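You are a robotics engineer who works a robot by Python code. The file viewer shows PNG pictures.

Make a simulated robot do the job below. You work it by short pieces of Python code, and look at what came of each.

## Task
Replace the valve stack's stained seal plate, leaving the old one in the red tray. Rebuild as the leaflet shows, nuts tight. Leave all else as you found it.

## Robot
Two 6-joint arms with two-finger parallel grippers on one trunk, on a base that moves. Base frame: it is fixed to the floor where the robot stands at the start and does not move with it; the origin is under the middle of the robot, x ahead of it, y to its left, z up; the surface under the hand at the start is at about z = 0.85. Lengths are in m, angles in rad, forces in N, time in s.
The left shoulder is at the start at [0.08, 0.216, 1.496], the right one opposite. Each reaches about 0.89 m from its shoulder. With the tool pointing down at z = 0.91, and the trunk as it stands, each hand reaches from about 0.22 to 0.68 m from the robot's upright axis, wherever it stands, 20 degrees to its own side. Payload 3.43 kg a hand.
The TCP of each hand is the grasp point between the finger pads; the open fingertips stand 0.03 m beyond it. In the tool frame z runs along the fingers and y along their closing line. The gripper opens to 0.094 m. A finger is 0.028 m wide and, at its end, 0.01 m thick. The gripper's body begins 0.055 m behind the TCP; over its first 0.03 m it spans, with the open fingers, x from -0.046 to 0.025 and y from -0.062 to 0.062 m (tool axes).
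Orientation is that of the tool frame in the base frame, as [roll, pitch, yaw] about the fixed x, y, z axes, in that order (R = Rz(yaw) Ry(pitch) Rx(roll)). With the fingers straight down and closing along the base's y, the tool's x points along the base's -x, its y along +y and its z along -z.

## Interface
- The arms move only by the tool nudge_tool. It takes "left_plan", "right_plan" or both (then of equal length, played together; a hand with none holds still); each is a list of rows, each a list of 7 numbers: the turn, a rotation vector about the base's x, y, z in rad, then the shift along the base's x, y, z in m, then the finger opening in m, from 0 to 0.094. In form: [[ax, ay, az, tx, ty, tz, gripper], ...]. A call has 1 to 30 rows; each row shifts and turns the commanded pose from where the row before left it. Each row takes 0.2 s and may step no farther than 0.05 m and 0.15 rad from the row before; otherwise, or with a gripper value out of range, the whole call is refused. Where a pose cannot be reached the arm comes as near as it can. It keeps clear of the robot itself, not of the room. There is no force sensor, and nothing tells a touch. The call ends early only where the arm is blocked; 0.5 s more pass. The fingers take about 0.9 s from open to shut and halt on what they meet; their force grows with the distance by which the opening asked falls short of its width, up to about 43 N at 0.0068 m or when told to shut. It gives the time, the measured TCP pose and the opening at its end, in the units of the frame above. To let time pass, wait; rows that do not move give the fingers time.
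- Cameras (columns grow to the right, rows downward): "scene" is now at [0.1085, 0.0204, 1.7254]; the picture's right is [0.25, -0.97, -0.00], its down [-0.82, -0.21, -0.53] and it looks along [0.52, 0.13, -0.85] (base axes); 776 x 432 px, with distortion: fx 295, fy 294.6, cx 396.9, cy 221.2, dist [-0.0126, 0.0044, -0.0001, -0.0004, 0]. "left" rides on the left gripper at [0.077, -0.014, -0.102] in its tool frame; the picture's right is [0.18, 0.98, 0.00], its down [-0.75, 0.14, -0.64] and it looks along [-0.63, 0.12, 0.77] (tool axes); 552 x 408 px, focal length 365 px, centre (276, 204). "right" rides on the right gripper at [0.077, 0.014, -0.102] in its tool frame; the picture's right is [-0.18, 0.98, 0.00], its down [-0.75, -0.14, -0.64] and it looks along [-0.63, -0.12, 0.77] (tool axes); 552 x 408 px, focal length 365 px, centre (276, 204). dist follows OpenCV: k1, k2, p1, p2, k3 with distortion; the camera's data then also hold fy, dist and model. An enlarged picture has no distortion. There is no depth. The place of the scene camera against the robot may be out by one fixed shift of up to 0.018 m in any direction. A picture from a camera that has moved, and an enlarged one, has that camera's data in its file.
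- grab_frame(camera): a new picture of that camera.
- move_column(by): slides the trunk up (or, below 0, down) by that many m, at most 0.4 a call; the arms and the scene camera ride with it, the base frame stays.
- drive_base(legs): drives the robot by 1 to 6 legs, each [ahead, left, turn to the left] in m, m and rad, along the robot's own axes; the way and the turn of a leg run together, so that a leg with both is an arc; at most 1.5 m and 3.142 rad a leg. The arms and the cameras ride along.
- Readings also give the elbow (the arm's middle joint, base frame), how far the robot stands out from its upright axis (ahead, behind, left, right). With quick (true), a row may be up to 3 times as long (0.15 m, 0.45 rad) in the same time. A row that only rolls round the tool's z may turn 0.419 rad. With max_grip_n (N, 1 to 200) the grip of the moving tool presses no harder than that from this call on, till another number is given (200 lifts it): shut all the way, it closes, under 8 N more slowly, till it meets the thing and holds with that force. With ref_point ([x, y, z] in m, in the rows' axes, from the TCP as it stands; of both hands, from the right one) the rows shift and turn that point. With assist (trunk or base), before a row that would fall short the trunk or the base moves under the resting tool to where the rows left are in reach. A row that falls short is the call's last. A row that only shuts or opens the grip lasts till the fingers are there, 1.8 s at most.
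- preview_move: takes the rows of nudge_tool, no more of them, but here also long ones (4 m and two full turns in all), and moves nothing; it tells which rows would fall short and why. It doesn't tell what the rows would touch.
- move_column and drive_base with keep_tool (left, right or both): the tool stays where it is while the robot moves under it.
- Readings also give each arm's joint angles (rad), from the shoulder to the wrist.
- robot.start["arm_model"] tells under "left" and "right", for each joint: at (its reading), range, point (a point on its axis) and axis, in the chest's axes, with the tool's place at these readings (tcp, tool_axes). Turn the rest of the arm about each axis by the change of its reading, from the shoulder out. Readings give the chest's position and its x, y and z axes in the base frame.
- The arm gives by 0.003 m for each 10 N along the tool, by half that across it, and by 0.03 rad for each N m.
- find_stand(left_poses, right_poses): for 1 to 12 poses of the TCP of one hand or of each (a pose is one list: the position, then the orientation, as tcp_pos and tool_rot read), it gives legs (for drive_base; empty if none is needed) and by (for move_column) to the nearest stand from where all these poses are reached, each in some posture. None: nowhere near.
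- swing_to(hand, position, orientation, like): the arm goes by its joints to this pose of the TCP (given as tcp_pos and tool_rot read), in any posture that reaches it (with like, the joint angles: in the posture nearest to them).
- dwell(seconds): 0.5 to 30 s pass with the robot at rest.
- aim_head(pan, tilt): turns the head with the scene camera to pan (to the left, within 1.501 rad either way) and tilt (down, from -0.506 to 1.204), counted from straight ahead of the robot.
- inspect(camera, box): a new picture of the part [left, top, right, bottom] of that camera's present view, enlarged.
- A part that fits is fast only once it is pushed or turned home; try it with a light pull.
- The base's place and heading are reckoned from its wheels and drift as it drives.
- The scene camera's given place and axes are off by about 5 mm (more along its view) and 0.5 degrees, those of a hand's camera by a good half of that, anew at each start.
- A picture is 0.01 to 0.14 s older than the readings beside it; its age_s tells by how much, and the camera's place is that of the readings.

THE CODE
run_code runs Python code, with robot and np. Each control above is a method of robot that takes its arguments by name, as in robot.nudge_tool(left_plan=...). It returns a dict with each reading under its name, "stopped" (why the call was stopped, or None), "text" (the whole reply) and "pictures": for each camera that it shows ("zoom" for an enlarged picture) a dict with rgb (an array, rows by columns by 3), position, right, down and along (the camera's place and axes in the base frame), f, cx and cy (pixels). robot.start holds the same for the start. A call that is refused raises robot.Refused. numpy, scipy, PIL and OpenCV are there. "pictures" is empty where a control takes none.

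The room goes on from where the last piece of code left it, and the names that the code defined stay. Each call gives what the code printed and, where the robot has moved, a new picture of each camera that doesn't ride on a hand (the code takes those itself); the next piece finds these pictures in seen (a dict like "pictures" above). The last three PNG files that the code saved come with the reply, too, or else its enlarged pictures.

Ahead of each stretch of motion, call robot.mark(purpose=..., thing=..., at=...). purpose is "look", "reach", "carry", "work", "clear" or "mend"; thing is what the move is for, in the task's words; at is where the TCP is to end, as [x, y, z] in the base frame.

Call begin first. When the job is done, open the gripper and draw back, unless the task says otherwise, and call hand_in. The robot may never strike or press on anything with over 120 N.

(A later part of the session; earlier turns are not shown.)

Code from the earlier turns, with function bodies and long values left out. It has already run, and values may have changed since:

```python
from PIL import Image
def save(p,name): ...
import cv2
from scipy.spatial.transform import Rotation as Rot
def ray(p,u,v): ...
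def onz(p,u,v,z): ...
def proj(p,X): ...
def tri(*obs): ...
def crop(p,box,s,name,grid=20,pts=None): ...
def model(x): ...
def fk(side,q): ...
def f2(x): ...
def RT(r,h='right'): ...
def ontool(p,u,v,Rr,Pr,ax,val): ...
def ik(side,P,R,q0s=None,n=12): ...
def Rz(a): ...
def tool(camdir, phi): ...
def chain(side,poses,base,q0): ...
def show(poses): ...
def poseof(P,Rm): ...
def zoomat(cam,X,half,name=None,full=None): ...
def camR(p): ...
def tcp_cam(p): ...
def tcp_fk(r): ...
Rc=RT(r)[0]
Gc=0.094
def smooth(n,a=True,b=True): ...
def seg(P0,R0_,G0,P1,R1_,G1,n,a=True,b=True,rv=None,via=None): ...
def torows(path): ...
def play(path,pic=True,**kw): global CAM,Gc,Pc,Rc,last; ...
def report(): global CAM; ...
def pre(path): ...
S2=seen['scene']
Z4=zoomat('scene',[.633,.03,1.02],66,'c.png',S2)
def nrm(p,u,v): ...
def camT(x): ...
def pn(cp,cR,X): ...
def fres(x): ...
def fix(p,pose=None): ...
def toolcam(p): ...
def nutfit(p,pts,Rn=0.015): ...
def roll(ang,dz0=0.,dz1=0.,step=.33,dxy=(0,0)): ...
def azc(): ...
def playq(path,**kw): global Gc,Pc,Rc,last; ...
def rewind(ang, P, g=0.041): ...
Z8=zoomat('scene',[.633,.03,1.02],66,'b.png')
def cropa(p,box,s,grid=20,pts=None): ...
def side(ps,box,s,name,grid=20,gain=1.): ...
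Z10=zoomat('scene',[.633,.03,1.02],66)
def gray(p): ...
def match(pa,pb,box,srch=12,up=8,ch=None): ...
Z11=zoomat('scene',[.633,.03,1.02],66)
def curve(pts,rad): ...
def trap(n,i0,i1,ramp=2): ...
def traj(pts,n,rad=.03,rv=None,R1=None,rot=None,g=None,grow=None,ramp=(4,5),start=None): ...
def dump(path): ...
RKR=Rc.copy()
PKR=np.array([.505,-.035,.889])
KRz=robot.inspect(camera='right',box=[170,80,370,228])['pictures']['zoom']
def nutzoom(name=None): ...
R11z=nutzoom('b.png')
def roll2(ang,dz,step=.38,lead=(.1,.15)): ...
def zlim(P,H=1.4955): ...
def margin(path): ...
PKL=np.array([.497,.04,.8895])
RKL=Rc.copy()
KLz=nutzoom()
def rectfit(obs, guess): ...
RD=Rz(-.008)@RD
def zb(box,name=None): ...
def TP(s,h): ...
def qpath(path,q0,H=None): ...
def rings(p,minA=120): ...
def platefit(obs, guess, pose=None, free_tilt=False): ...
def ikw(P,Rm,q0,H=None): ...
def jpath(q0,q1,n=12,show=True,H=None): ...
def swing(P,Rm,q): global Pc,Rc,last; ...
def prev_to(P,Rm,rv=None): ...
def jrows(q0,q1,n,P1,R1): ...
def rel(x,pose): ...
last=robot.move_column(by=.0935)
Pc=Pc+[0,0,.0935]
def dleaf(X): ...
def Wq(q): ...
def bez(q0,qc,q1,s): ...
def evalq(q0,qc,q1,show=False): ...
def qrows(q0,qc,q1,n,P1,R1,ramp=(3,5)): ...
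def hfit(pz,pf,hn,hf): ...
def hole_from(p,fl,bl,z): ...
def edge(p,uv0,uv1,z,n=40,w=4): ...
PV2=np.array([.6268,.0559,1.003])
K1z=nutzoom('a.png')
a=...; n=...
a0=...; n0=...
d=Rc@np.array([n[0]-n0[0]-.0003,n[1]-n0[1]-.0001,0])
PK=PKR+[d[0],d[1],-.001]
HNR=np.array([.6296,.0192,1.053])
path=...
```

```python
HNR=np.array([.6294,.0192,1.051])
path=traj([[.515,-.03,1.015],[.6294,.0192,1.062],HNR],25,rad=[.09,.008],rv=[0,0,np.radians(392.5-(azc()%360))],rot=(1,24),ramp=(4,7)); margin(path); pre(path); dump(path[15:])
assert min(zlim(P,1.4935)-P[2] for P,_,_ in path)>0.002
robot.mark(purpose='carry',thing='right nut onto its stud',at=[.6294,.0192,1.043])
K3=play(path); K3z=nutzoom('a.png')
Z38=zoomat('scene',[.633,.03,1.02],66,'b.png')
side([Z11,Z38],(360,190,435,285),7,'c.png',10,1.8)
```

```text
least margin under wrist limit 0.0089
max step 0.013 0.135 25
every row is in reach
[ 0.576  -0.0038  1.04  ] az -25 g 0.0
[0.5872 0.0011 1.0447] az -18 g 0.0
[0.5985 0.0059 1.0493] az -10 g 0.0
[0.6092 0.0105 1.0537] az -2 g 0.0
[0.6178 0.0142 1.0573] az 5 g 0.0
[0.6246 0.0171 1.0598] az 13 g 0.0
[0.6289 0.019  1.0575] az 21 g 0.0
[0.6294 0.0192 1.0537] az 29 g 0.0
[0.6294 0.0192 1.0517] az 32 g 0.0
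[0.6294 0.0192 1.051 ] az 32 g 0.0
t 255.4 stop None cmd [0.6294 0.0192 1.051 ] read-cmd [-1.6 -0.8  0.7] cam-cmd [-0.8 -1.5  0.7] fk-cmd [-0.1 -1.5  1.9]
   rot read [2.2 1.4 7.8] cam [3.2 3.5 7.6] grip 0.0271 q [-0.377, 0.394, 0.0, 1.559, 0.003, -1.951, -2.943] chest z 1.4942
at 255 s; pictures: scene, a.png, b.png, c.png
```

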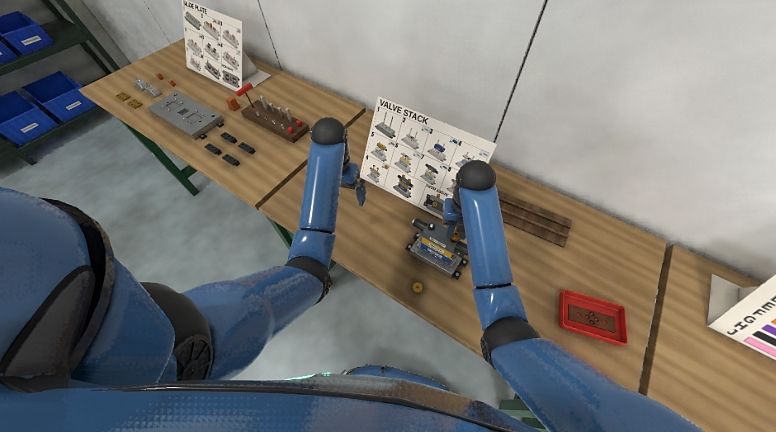

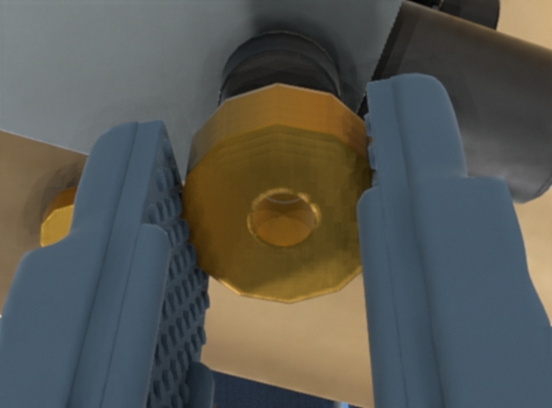

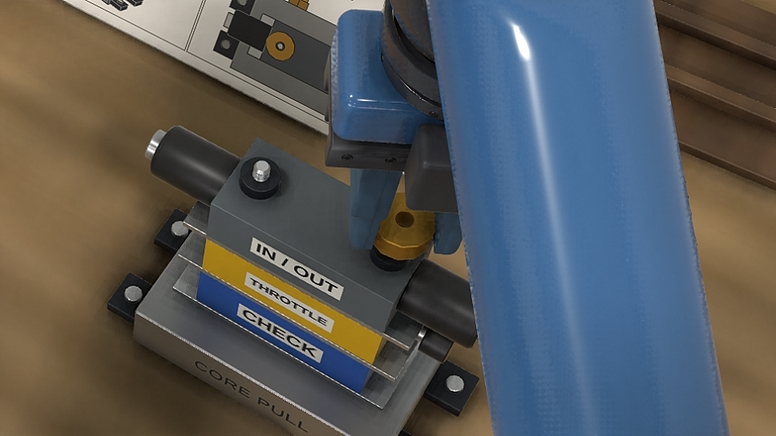

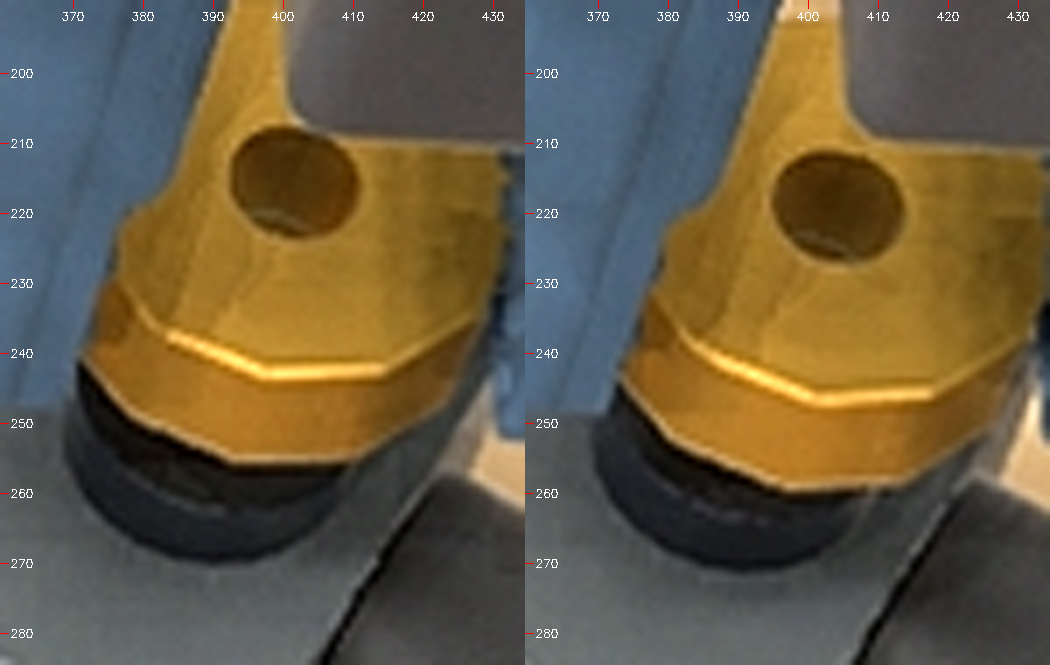

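```python
sh=match(Z4,Z38,(440,368,470,396),6); sh2=match(Z4,Z38,(118,280,148,306),6); print(sh,sh2)
ref=onz(Z38,398+sh[0],225.3+sh[1],1.0185); now=onz(Z38,404.3,219,1.0315); print(ref,now,'move',((ref-now)*1e3)[:2])
pose=tcp_cam(K3z)
nut=onz(fix(K3z,pose),283.3,218.5,pose[0][2]-.0203)
sp=np.array([onz(fix(K3z,pose),u,v,.992) for u,v in [(219,90),(228,60),(250,38),(280,31),(312,39),(334,60),(342,85)]]); A_=np.c_[2*sp[:,:2],np.ones(len(sp))]; s_=np.linalg.lstsq(A_,(sp[:,:2]**2).sum(1),rcond=None)[0]
print('nut',nut,'spacer',s_[:2],np.sqrt(s_[2]+s_[:2]@s_[:2]),'move',(s_[:2]-nut[:2])*1e3)
```

```text
(0.5, 2.0, 0.99) (0.0, 1.88, 0.99)
[0.6328 0.0246 1.0185] [0.6306 0.0226 1.0315] move [2.2357 1.9505]
nut [0.6288 0.0176 1.0314] spacer [0.6286 0.0185] 0.01040506418517078 move [-0.1774  0.8683]
at 255 s; pictures: none, as the robot has not moved
```

```python
XR=np.array([.6305,.0208,0])
K4=play(traj([XR+[0,0,1.0495],XR+[0,0,1.041]],6,rad=[.002],ramp=(1,2))); K4z=nutzoom('a.png')
Z39=zoomat('scene',[.633,.03,1.02],66)
side([Z10,Z39],(360,190,435,285),7,'c.png',10,1.8)
print(match(Z8,Z39,(387,221,413,237),12),match(Z8,Z39,(440,368,470,396),6))
```

```text
t 256.7 stop None cmd [0.6305 0.0208 1.041 ] read-cmd [-0.3 -1.6  5.6] cam-cmd [ 0.2 -2.1  6. ] fk-cmd [-0.4 -1.1  5.2]
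   rot read [ 2.4 -0.8  6.8] cam [1.7 1.3 6.8] grip 0.0271 q [-0.379, 0.398, 0.0, 1.532, 0.002, -1.927, -2.941] chest z 1.4934
(0.5, -2.62, 0.98) (-0.38, 1.0, 0.99)
at 257 s; pictures: scene, a.png, c.png
```

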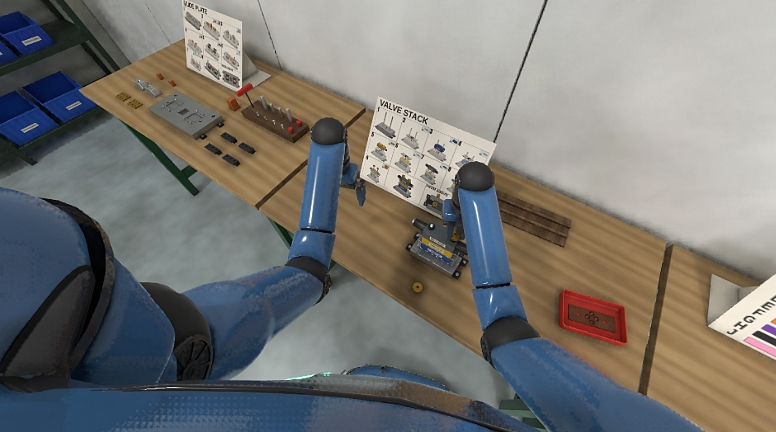

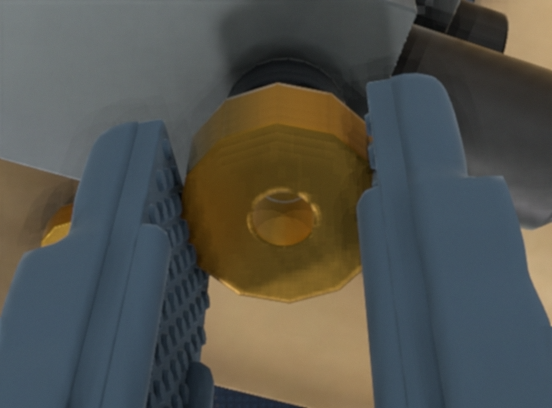

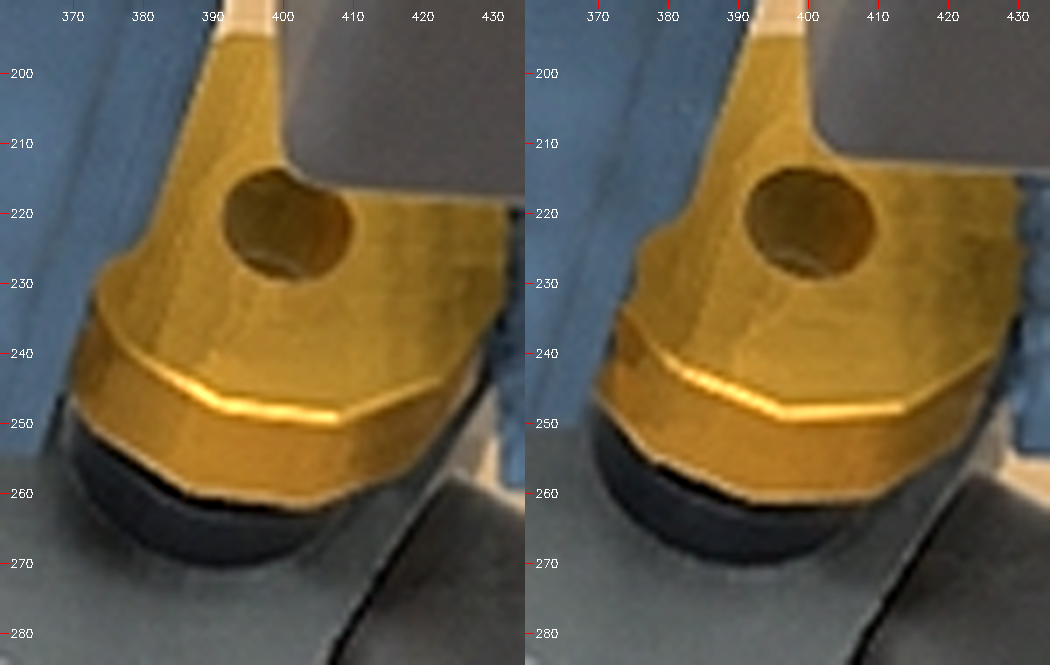

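```python
robot.mark(purpose='work',thing='screw on right nut',at=[.6303,.0198,1.039])
K5=play(roll(-np.radians(335),.0005,0.,step=.3,dxy=(-.0002,-.0008))); K5z=nutzoom('a.png')
Z40=zoomat('scene',[.633,.03,1.02],66,'b.png')
side([Z39,Z40],(360,190,435,285),7,'c.png',10,1.8)
```

```text
t 261.3 stop None cmd [0.6303 0.02   1.0415] read-cmd [-0.9 -0.1  3.6] cam-cmd [-0.3  1.3  3.9] fk-cmd [-1.  -1.   2.9]
   rot read [4.5 1.4 3.4] cam [ 4.3  2.1 -0.1] grip 0.0271 q [-0.377, 0.393, 0.0, 1.536, 0.003, -1.925, 2.911] chest z 1.4931
at 261 s; pictures: scene, a.png, b.png, c.png
```

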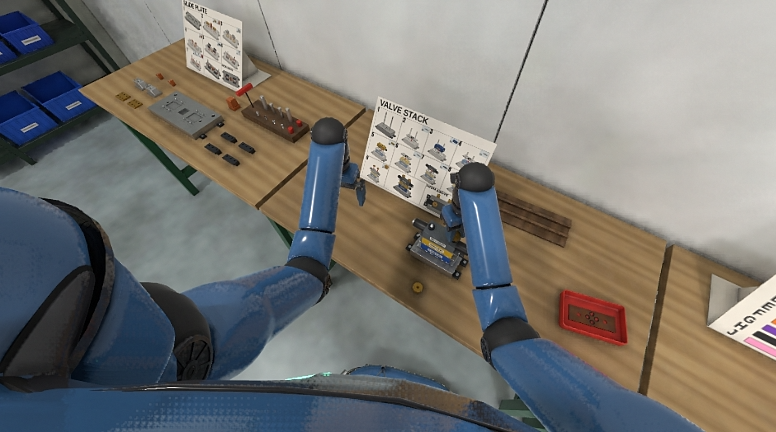

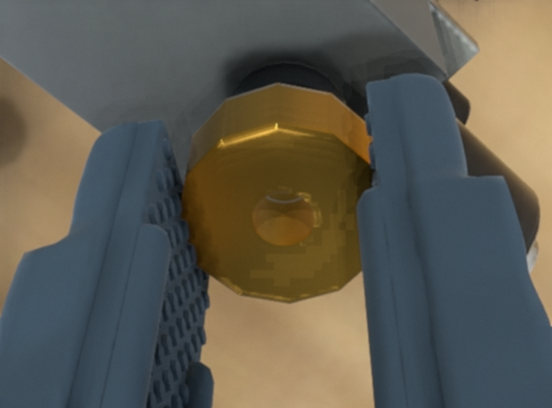

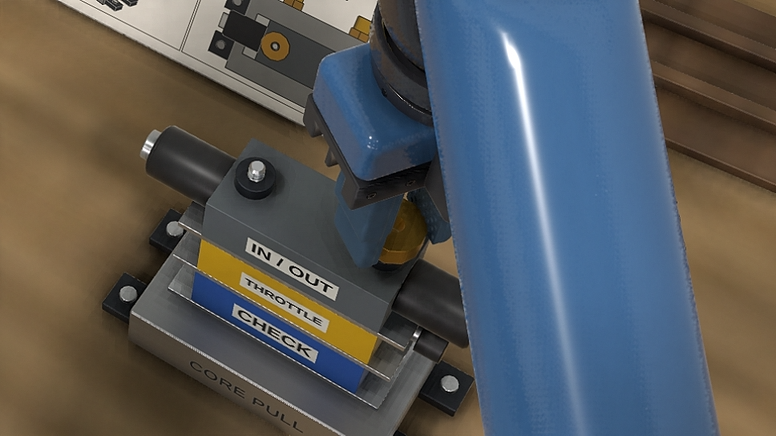

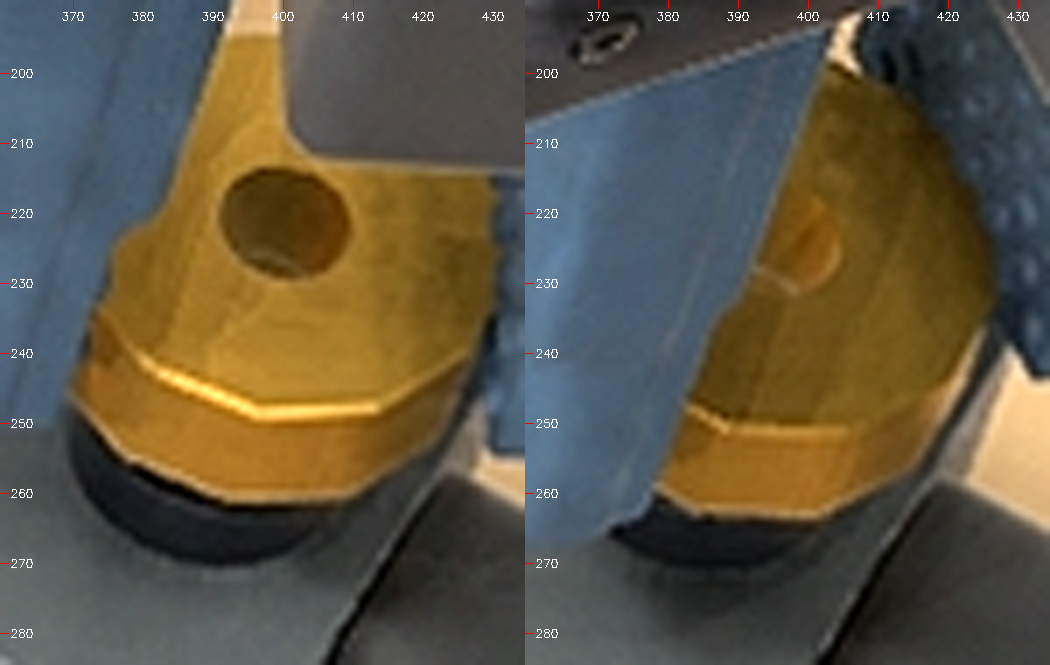

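```python
XR=np.array([.6302,.0198,0])
def lag():
    Rm=RT(last)[0]; return round(Rot.from_matrix(Rm@Rc.T).as_rotvec()[2]*1e3,1)
ZS=[]
for k in range(3):
    rewind(np.radians(335),XR+[0,0,1.0425-.00117*k])
    ZS.append(zoomat('scene',[.633,.03,1.02],66,full=S2)); za=nutzoom()
    playq(roll(-np.radians(335),-.001,0.,step=.38)); zb_=nutzoom('a.png')
    print(k,'lag',lag(),last['right_grip_width'],last['right_tcp_pos'],'height',match(Z8,ZS[-1],(387,221,413,237),12),match(Z8,ZS[-1],(440,368,470,396),6))
    if lag()>15: break
report(); Image.fromarray(np.hstack([za['rgb'],zb_['rgb']]).astype('uint8')).save('a.png')
side(ZS,(360,190,435,285),6,'c.png',10,1.8)
```

```text
0 lag 6.4 0.0288 [0.6294, 0.0195, 1.0445] height (0.88, -3.75, 0.99) (0.38, -1.5, 0.99)
1 lag 0.4 0.0273 [0.6298, 0.0196, 1.0418] height (0.0, -2.5, 0.98) (0.0, -1.62, 1.0)
2 lag 2.4 0.029 [0.6297, 0.0193, 1.0411] height (-0.38, -1.25, 0.99) (0.0, -1.62, 1.0)
t 288.2 stop None cmd [0.6302 0.0198 1.0392] read-cmd [-0.5  -0.5   1.94] cam-cmd [-0.6  0.3  1.6] fk-cmd [-0.8 -0.4  2.7]
   rot read [-2.2  2.1  2.4] cam [-3.5  2.4  5. ] grip 0.029 q [-0.38, 0.394, 0.0, 1.52, -0.002, -1.916, 2.911] chest z 1.495
at 288 s; pictures: scene, a.png, c.png
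```

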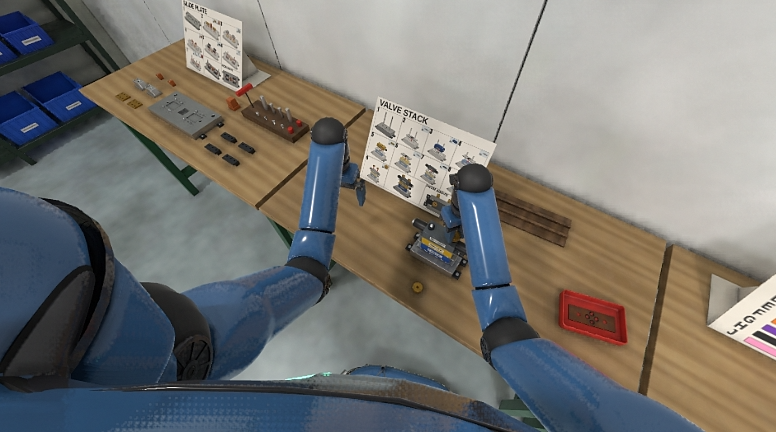

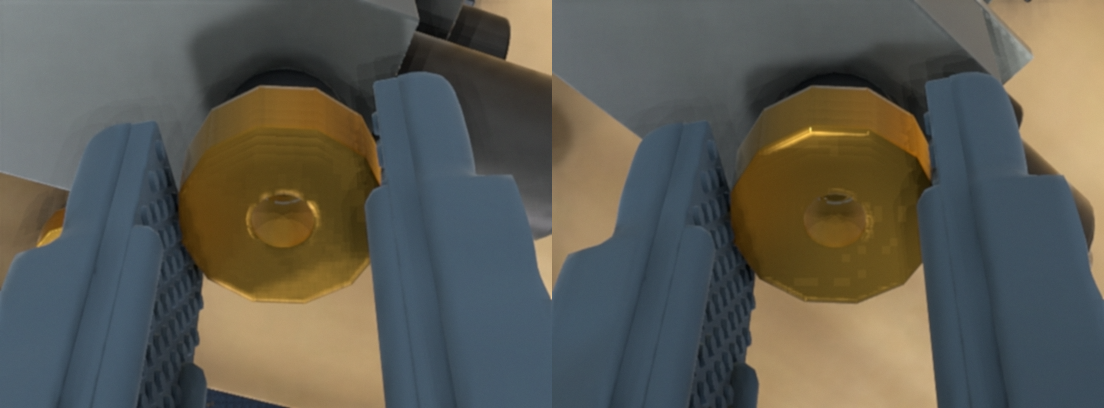

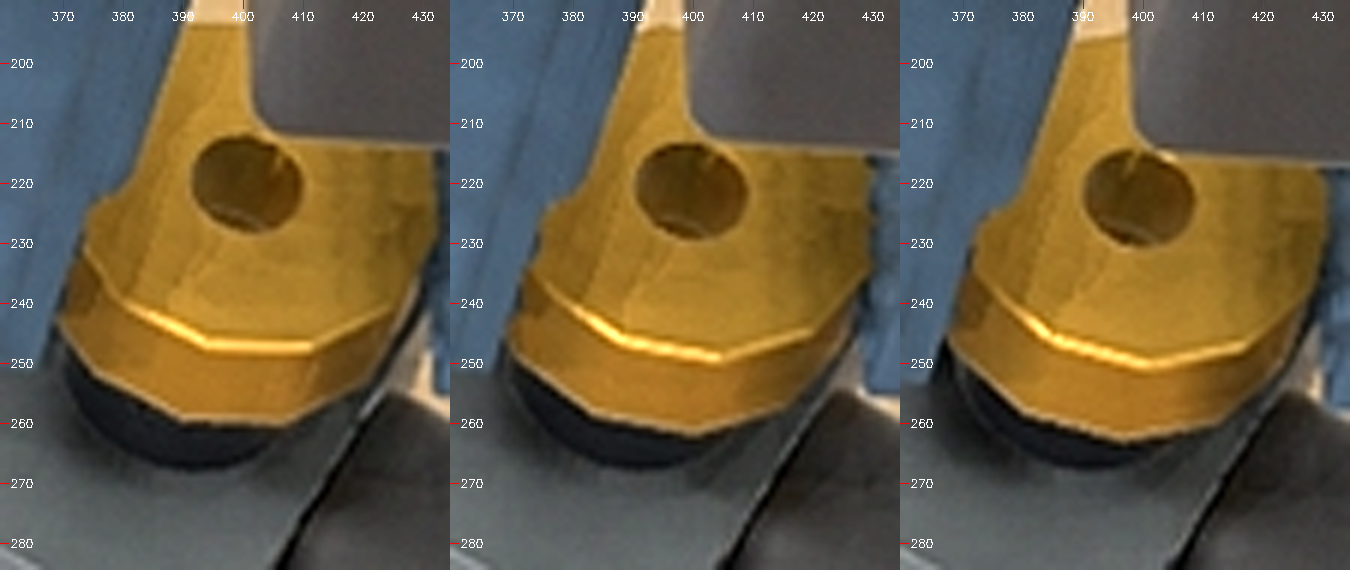

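```python
def nutangle(p):
    # vertex angle (mod 30 deg) in the tool frame from the outline of the nut's top face at its far side
    tc=toolcam(p); im=np.asarray(p['rgb']).astype('float32'); sat=(im[...,0]-im[...,2])/(im[...,0]+im[...,2]+10)
    best=[]; ang=np.radians(np.arange(135,226,1.5)); rr=np.linspace(.011,.019,81); rad=[]
    for a in ang:
        X=np.c_[rr*np.cos(a),rr*np.sin(a),np.full(len(rr),.0205)]; uv=proj(tc,X).astype('float32')
        v=cv2.remap(sat,uv[:,0][None],uv[:,1][None],cv2.INTER_LINEAR)[0]; g=np.gradient(cv2.GaussianBlur(v[None],(0,0),1.5)[0]); k=g.argmin(); rad.append(rr[k])
    rad=np.array(rad); B=np.c_[np.ones(len(ang)),np.cos(ang),np.sin(ang)]
    for a0 in np.arange(0,30,.5):
        ph=(np.degrees(ang)-a0)%30-15; mdl=.015*np.cos(np.radians(15))/np.cos(np.radians(ph))
        r_=rad-mdl; r_=r_-B@np.linalg.lstsq(B,r_,rcond=None)[0]; best.append((np.abs(r_).mean(),a0))
    return min(best)[1],round(min(best)[0]*1e3,3)
print(nutangle(K1z),nutangle(KRz),nutangle(R11z),nutangle(za),nutangle(zb_),nutangle(K5z))
```

```text
(np.float64(5.5), np.float64(0.06)) (np.float64(8.0), np.float64(0.026)) (np.float64(13.0), np.float64(0.072)) (np.float64(21.5), np.float64(0.399)) (np.float64(28.0), np.float64(0.026)) (np.float64(6.5), np.float64(0.048))
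at 288 s; pictures: none, as the robot has not moved
```

```python
rewind(np.radians(316),XR+[0,0,1.0388]); k0=nutzoom(); print('start',lag(),last['right_grip_width'],nutangle(k0))
robot.mark(purpose='work',thing='tighten right nut',at=[.6302,.0198,1.038])
def slowroll(deg,step=.15):
    n=int(np.ceil(abs(np.radians(deg))/step)); return [(Pc.copy(),Rz(np.radians(deg)*s)@Rc,Gc) for s in trap(n+1,0,n+1,1)]
playq(slowroll(-120,.24)); k1=nutzoom(); report(); print('120',lag(),nutangle(k1))
Image.fromarray(np.hstack([k0['rgb'],k1['rgb']]).astype('uint8')).save('a.png')
```

```text
start 4.4 0.029 (np.float64(15.0), np.float64(0.352))
t 295.8 stop None cmd [0.6302 0.0198 1.0388] read-cmd [-1.7 -0.1  1. ] cam-cmd [-1.3 -1.1  0.7] fk-cmd [-1.4 -1.1  0.6]
   rot read [-3.3 -0.7 12.8] cam [-2.1 -0.5 13.1] grip 0.0291 q [-0.38, 0.389, 0.0, 1.524, -0.002, -1.915, -0.52] chest z 1.4939
120 12.8 (np.float64(14.0), np.float64(0.047))
at 296 s; pictures: scene, a.png
```

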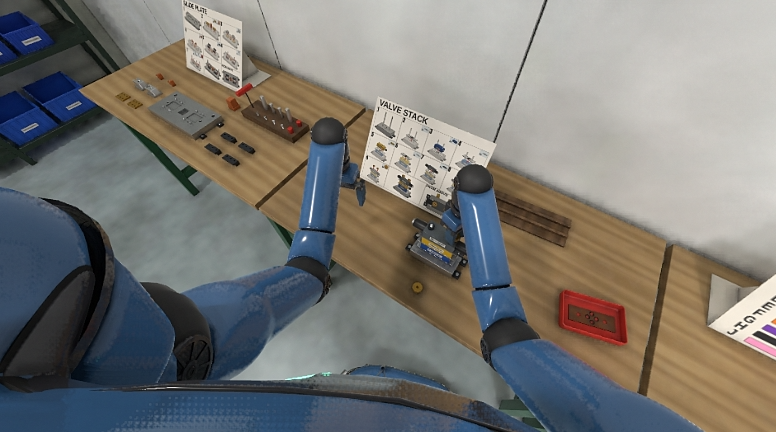

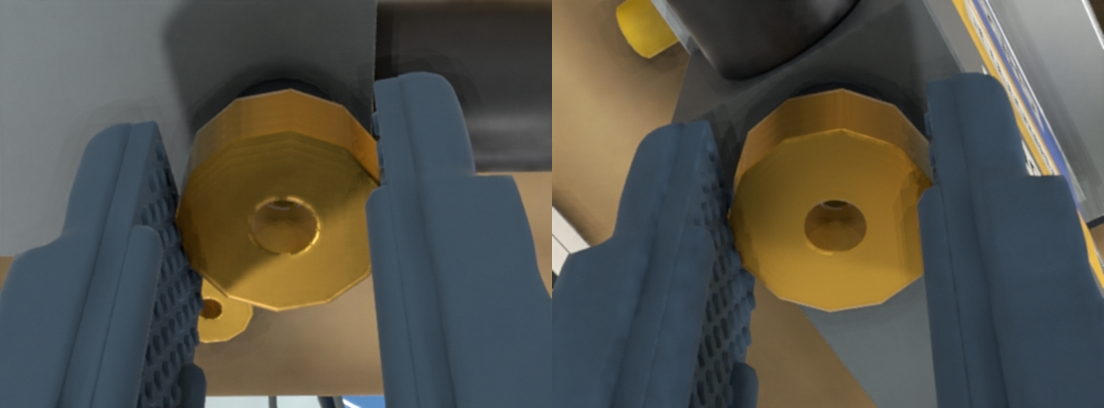

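```python
playq(slowroll(-25,.12)); k2=nutzoom(); report(); print('145',lag(),nutangle(k2))
Image.fromarray(np.hstack([k1['rgb'],k2['rgb']]).astype('uint8')).save('a.png')
```

```text
t 297.0 stop None cmd [0.6302 0.0198 1.0388] read-cmd [-0.9  0.3  1.1] cam-cmd [-0.9  0.1  1.1] fk-cmd [-1.1  0.7  1.3]
   rot read [ 3.6  5.6 13.1] cam [ 2.1  3.8 14.4] grip 0.027 q [-0.379, 0.393, 0.0, 1.52, 0.005, -1.915, -0.086] chest z 1.4939
145 13.1 (np.float64(22.5), np.float64(0.056))
at 297 s; pictures: scene, a.png
```

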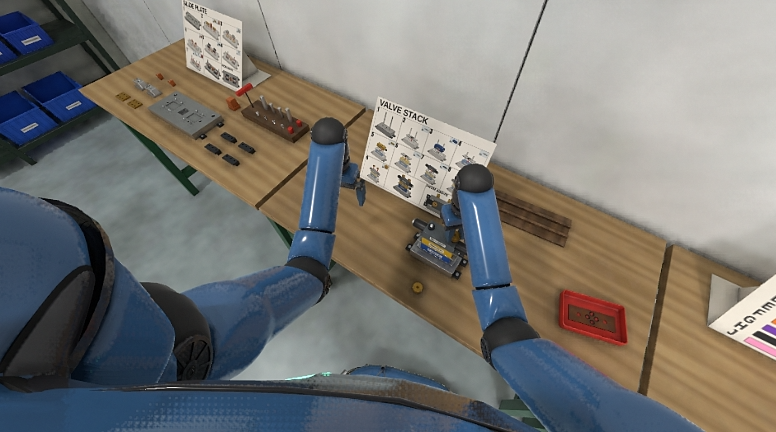

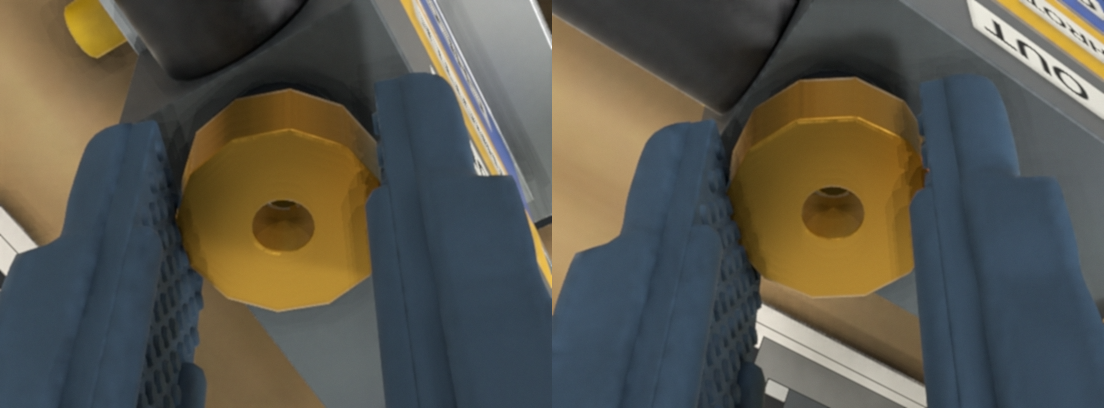

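```python
playq(slowroll(-15,.1)); k3=nutzoom(); report(); print('160',lag(),nutangle(k3))
Image.fromarray(np.hstack([k2['rgb'],k3['rgb']]).astype('uint8')).save('a.png')
Z41=zoomat('scene',[.633,.03,1.02],66,'b.png',full=S2)
```

```text
t 298.2 stop None cmd [0.6302 0.0198 1.0388] read-cmd [-0.9  0.1  1.1] cam-cmd [-0.3  0.7  0.5] fk-cmd [-1.8 -1.7  1. ]
   rot read [-0.1  1.2 12.9] cam [ 1.6 -1.7 16.5] grip 0.027 q [-0.377, 0.389, 0.0, 1.525, 0.003, -1.913, 0.175] chest z 1.4941
160 12.9 (np.float64(24.5), np.float64(0.481))
at 298 s; pictures: scene, a.png, b.png
```

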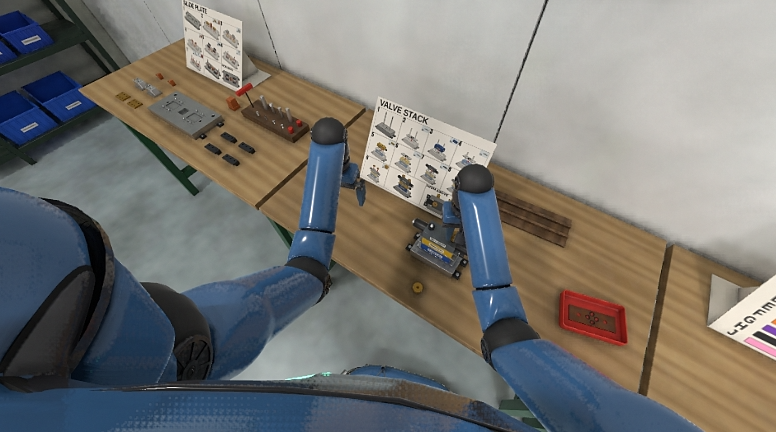

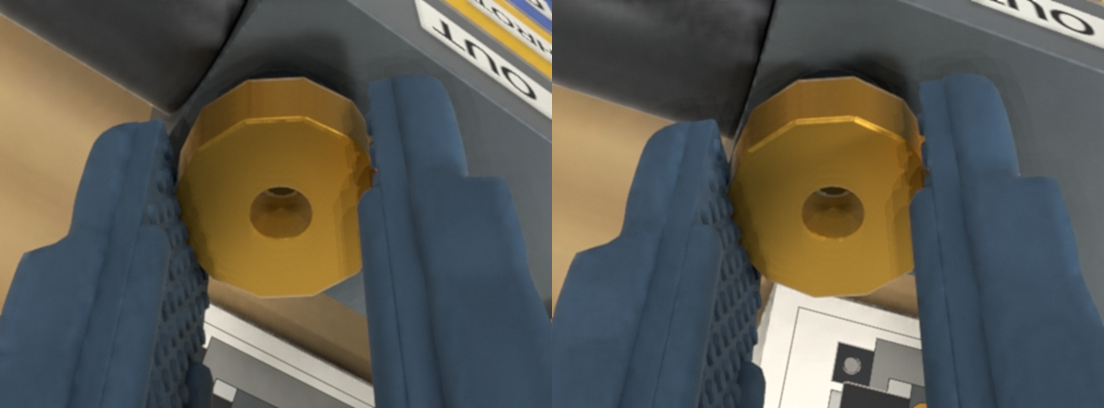

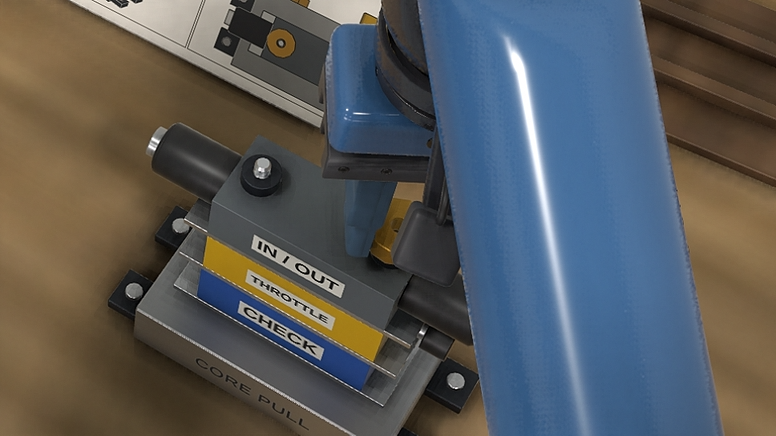

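```python
playq(slowroll(-30,.12)); k4=nutzoom(); report(); print('190',lag(),nutangle(k4))
Image.fromarray(np.hstack([k3['rgb'],k4['rgb']]).astype('uint8')).save('a.png')
```

```text
t 299.6 stop None cmd [0.6302 0.0198 1.0388] read-cmd [-0.8 -0.2  1.2] cam-cmd [-0.1  0.4  1.2] fk-cmd [-0.1 -0.4  2.1]
   rot read [ 0.4  3.  24.5] cam [ 0.7 -0.8 24.2] grip 0.0284 q [-0.379, 0.391, 0.0, 1.524, 0.002, -1.915, 0.689] chest z 1.4946
190 24.5 (np.float64(20.5), np.float64(0.532))
at 300 s; pictures: scene, a.png
```

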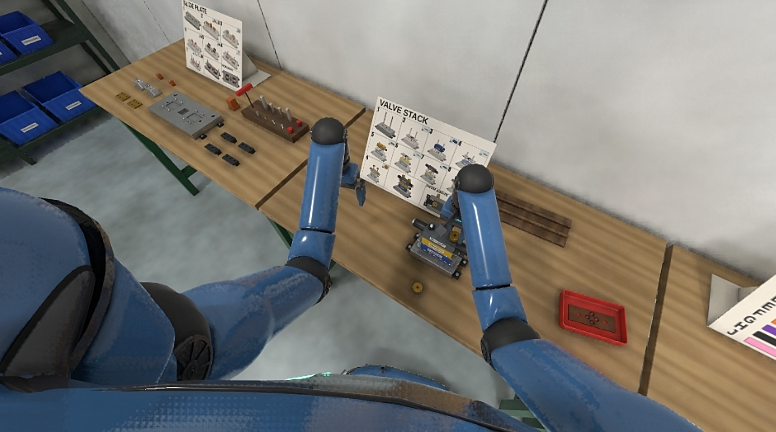

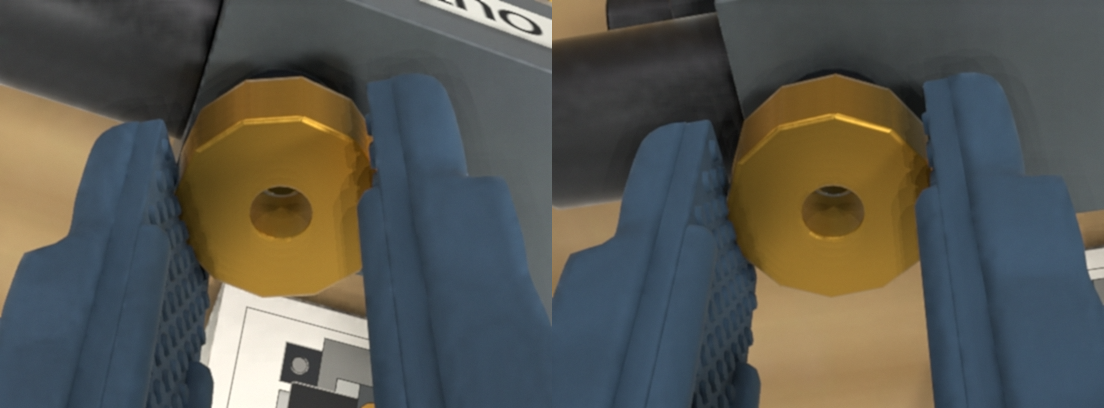

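```python
robot.mark(purpose='clear',thing='right nut',at=[.6302,.0198,1.058])
playq([(Pc.copy(),Rc,.047)]); k5=nutzoom('a.png'); print(nutangle(k5),lag())
PKL2=PKL+[0,0,-.0007]
path=traj([[.6302,.0198,1.06],[.56,.03,1.05],[.498,.04,.99],PKL2],20,rad=[.012,.04,.06],R1=RKL,rot=(4,16),ramp=(4,6)); margin(path); pre(path)
robot.mark(purpose='reach',thing='left nut',at=list(PKL2))
K6=play(path); K6z=nutzoom('b.png'); print(match(KLz,K6z,(170,80,395,310),25))
Z42=zoomat('scene',[.633,.03,1.02],66,'c.png',full=S2)
print('nut vs original',match(Z4,Z42,(385,214,412,237),6),'bolt',match(Z4,Z42,(440,368,470,396),6),'label',match(Z4,Z42,(250,240,345,298),6))
```

```text
(np.float64(8.0), np.float64(0.084)) 0.5
least margin under wrist limit 0.0085
max step 0.018 0.095 20
every row is in reach
t 304.5 stop None cmd [0.497  0.04   0.8888] read-cmd [-0.1 -0.1  3.5] cam-cmd [-0.1  0.9  3.1] fk-cmd [-0.9  0.9  3.5]
   rot read [ 1.7  0.8 -0.7] cam [ 0.2 -0.4  0.6] grip 0.0472 q [-0.641, 0.18, 0.0, 1.36, 0.0, -1.539, 0.023] chest z 1.4938
(4.25, -9.62, 0.99)
nut vs original (0.62, -1.5, 0.97) bolt (0.62, -1.25, 0.99) label (0.75, -1.88, 0.61)
at 305 s; pictures: scene, a.png, b.png, c.png
```

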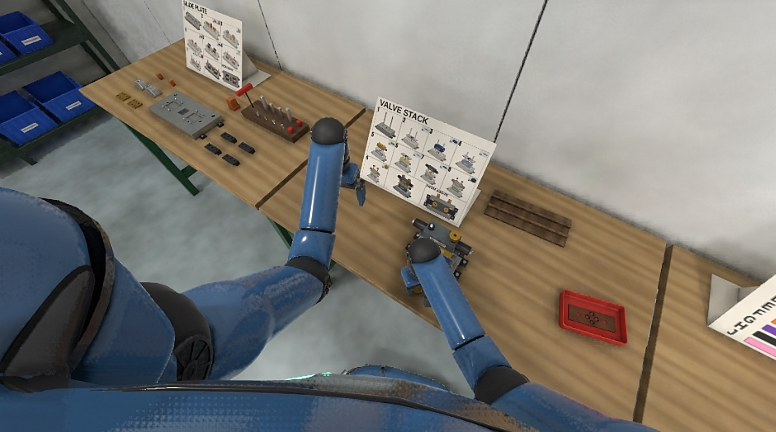

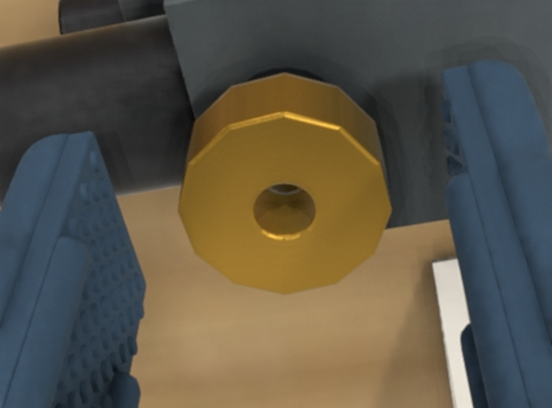

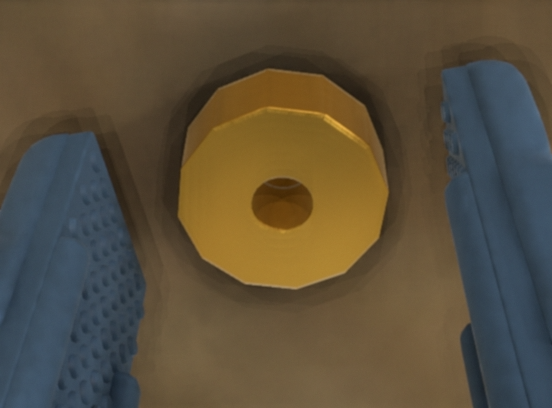

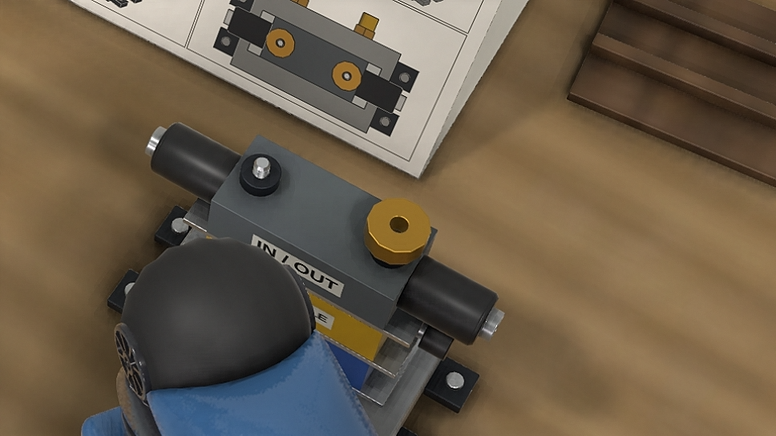

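```python
n,a=nutfit(K6z,[(178,215),(182,168),(213,127),(267,107),(323,113),(368,145),(388,190),(381,237),(346,274),(298,289),(245,285),(201,258)]); print(n,a)
d=Rc@np.array([n[0]-.0003,n[1]-.0002,n[2]-.0205]); print(d)
PK=PKL2+d
playq([(PK,Rc,.038),(PK,Rc,0.)]); print(last['right_grip_width']); K7z=nutzoom('a.png')
HNL=np.array([.6258,.0925,1.051])
path=traj([[.507,.044,1.015],[.6258,.0925,1.062],HNL],24,rad=[.09,.008],rv=[0,0,np.radians(398-(azc()%360))],rot=(1,23),ramp=(4,7)); margin(path); pre(path)
robot.mark(purpose='carry',thing='left nut onto its stud',at=[.6258,.0925,1.043])
K8=play(path); K8z=nutzoom('b.png')
Z43=zoomat('scene',[.633,.03,1.02],66,'c.png',full=S2)
```

```text
[0.0014 0.0004 0.0219] 2.4862701602868826
[-0.0008 -0.0008 -0.0014]
0.0288
least margin under wrist limit 0.0334
max step 0.014 0.133 24
every row is in reach
t 310.5 stop None cmd [0.6258 0.0925 1.051 ] read-cmd [0.  0.  2.4] cam-cmd [ 1.  -0.2  2.5] fk-cmd [-0.6  0.9  3.2]
   rot read [2.7 0.8 3.8] cam [4.  1.5 5.6] grip 0.0288 q [-0.482, 0.546, 0.0, 1.316, 0.002, -1.859, -2.934] chest z 1.4938
at 310 s; pictures: scene, a.png, b.png, c.png
```

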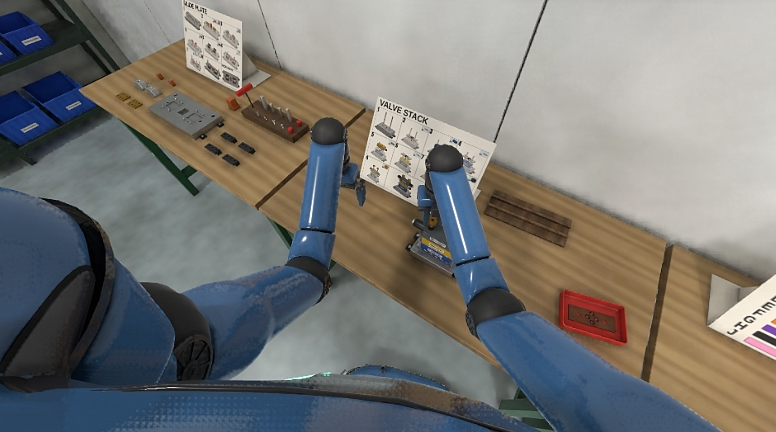

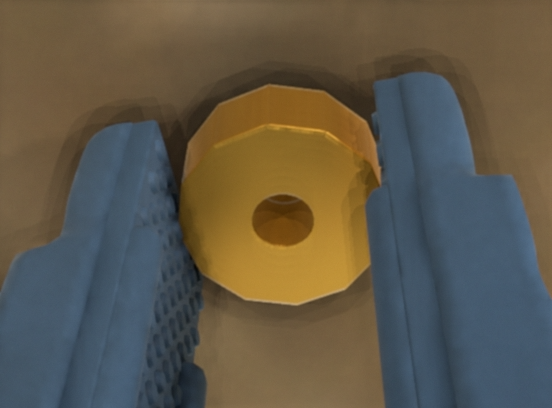

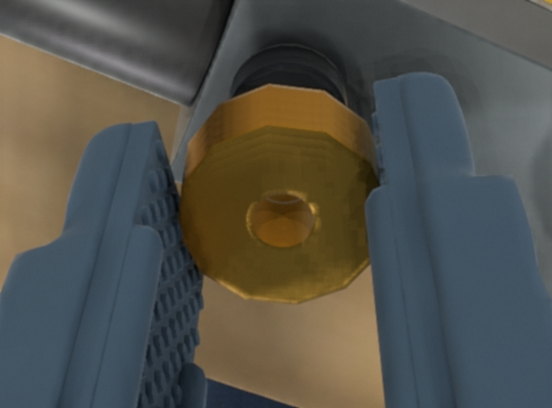

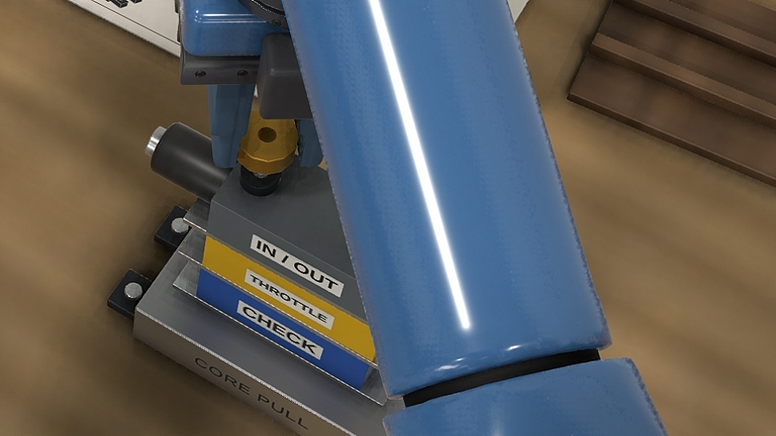

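```python
sh=match(Z4,Z43,(118,280,148,306),6); m=match(Z4,Z43,(252,142,276,164),24); print(sh,m)
ref=onz(Z43,263.3+sh[0],152.7+sh[1],1.0185); now=onz(Z43,263.3+m[0],152.7+m[1],1.0332); mv=(ref-now)[:2]; print('scene move',mv*1e3)
mv=(mv+np.array([-.0007,-.0016]))/2; print(mv); assert np.linalg.norm(mv)<.004
XL=np.array([*(HNL[:2]+mv),0])
K9=play(traj([XL+[0,0,1.0485],XL+[0,0,1.0405]],6,rad=[.002],ramp=(1,2))); K9z=nutzoom('a.png')
Z44=zoomat('scene',[.633,.03,1.02],66,None,full=S2); side([Z4,Z44],(225,115,305,205),7,'c.png',10,1.5)
print(match(Z4,Z44,(252,142,276,164),24),match(Z4,Z44,(118,280,148,306),6))
```

```text
(0.0, -1.25, 0.98) (2.88, -19.12, 0.96)
scene move [-0.613  -0.5438]
[-0.0007 -0.0011]
t 311.7 stop None cmd [0.6251 0.0914 1.0405] read-cmd [-1.1435  0.4719  6.1   ] cam-cmd [1.1 1.2 4.7] fk-cmd [-0.4  1.6  6. ]
   rot read [ 5.9 -1.7  3.8] cam [ 5.6 -1.1  4.1] grip 0.0288 q [-0.482, 0.538, 0.0, 1.304, 0.002, -1.834, -2.93] chest z 1.4939
(1.25, -7.75, 0.96) (0.12, -1.38, 0.99)
at 312 s; pictures: scene, a.png, c.png
```

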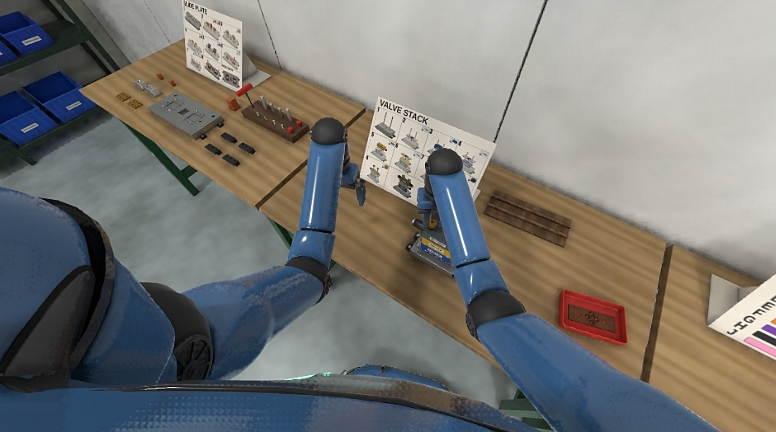

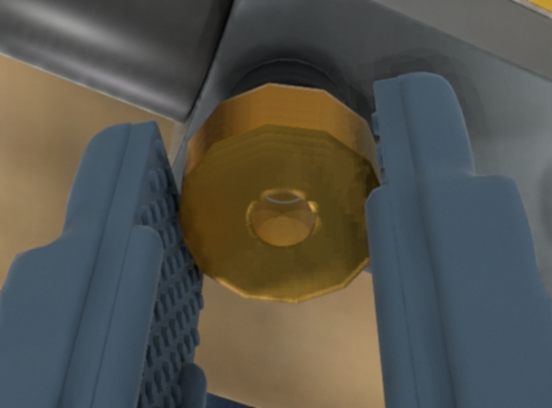

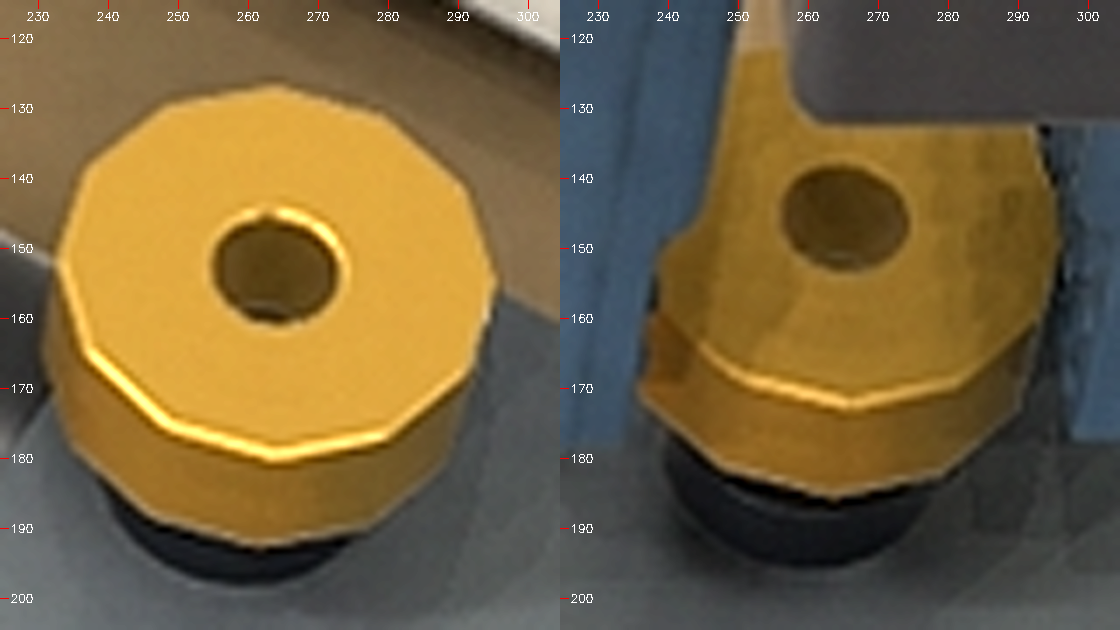

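```python
robot.mark(purpose='work',thing='screw on left nut',at=[.6253,.0920,1.039])
XL=np.array([.6252,.0920,0])
playq(roll(-np.radians(335),.0005,0.,step=.33,dxy=tuple(XL[:2]-Pc[:2]))); report()
ZS=[]; WS=[.0288]
for k in range(3):
    rewind(np.radians(335),XL+[0,0,1.0418-.00117*k]); WS.append(last['right_grip_width'])
    ZS.append(zoomat('scene',[.633,.03,1.02],66,full=S2)); za=nutzoom()
    h=match(Z4,ZS[-1],(118,280,148,306),6)[1]-match(Z4,ZS[-1],(252,142,276,164),14)[1]
    print(k,'px above tight',h,'width',WS[-1])
    if h>5.8-1.2*k: print('not running down'); break
    playq(roll(-np.radians(335),-.001,0.,step=.38)); zb_=nutzoom()
    print('   lag',lag(),last['right_grip_width'],last['right_tcp_pos'])
    if lag()>15: break
report(); Image.fromarray(np.hstack([za['rgb'],zb_['rgb']]).astype('uint8')).save('a.png')
side(ZS,(225,115,305,205),6,'c.png',10,1.5)
```

```text
t 315.9 stop None cmd [0.6252 0.092  1.041 ] read-cmd [-0.4 -0.2  2.8] cam-cmd [0.4 0.1 3.7] fk-cmd [-1.   0.6  3.2]
   rot read [ 0.3  2.8 -0.6] cam [-0.1  4.1  1. ] grip 0.0288 q [-0.482, 0.541, 0.0, 1.293, 0.003, -1.836, 2.92] chest z 1.4937
0 px above tight 5.0 width 0.027
   lag -0.6 0.027 [0.6237, 0.0924, 1.0425]
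1 px above tight 3.63 width 0.029
   lag -3.6 0.029 [0.624, 0.0908, 1.0413]
2 px above tight 2.25 width 0.0271
   lag -3.6 0.0271 [0.6241, 0.092, 1.0392]
t 342.7 stop None cmd [0.6252 0.092  1.0385] read-cmd [-1.1   0.    0.74] cam-cmd [0.3 0.4 2.8] fk-cmd [-0.7 -1.1  0.8]
   rot read [-3.3  2.3 -3.6] cam [-4.   4.2 -3.2] grip 0.0271 q [-0.483, 0.539, 0.0, 1.283, 0.0, -1.826, 2.923] chest z 1.493
at 343 s; pictures: scene, a.png, c.png
```

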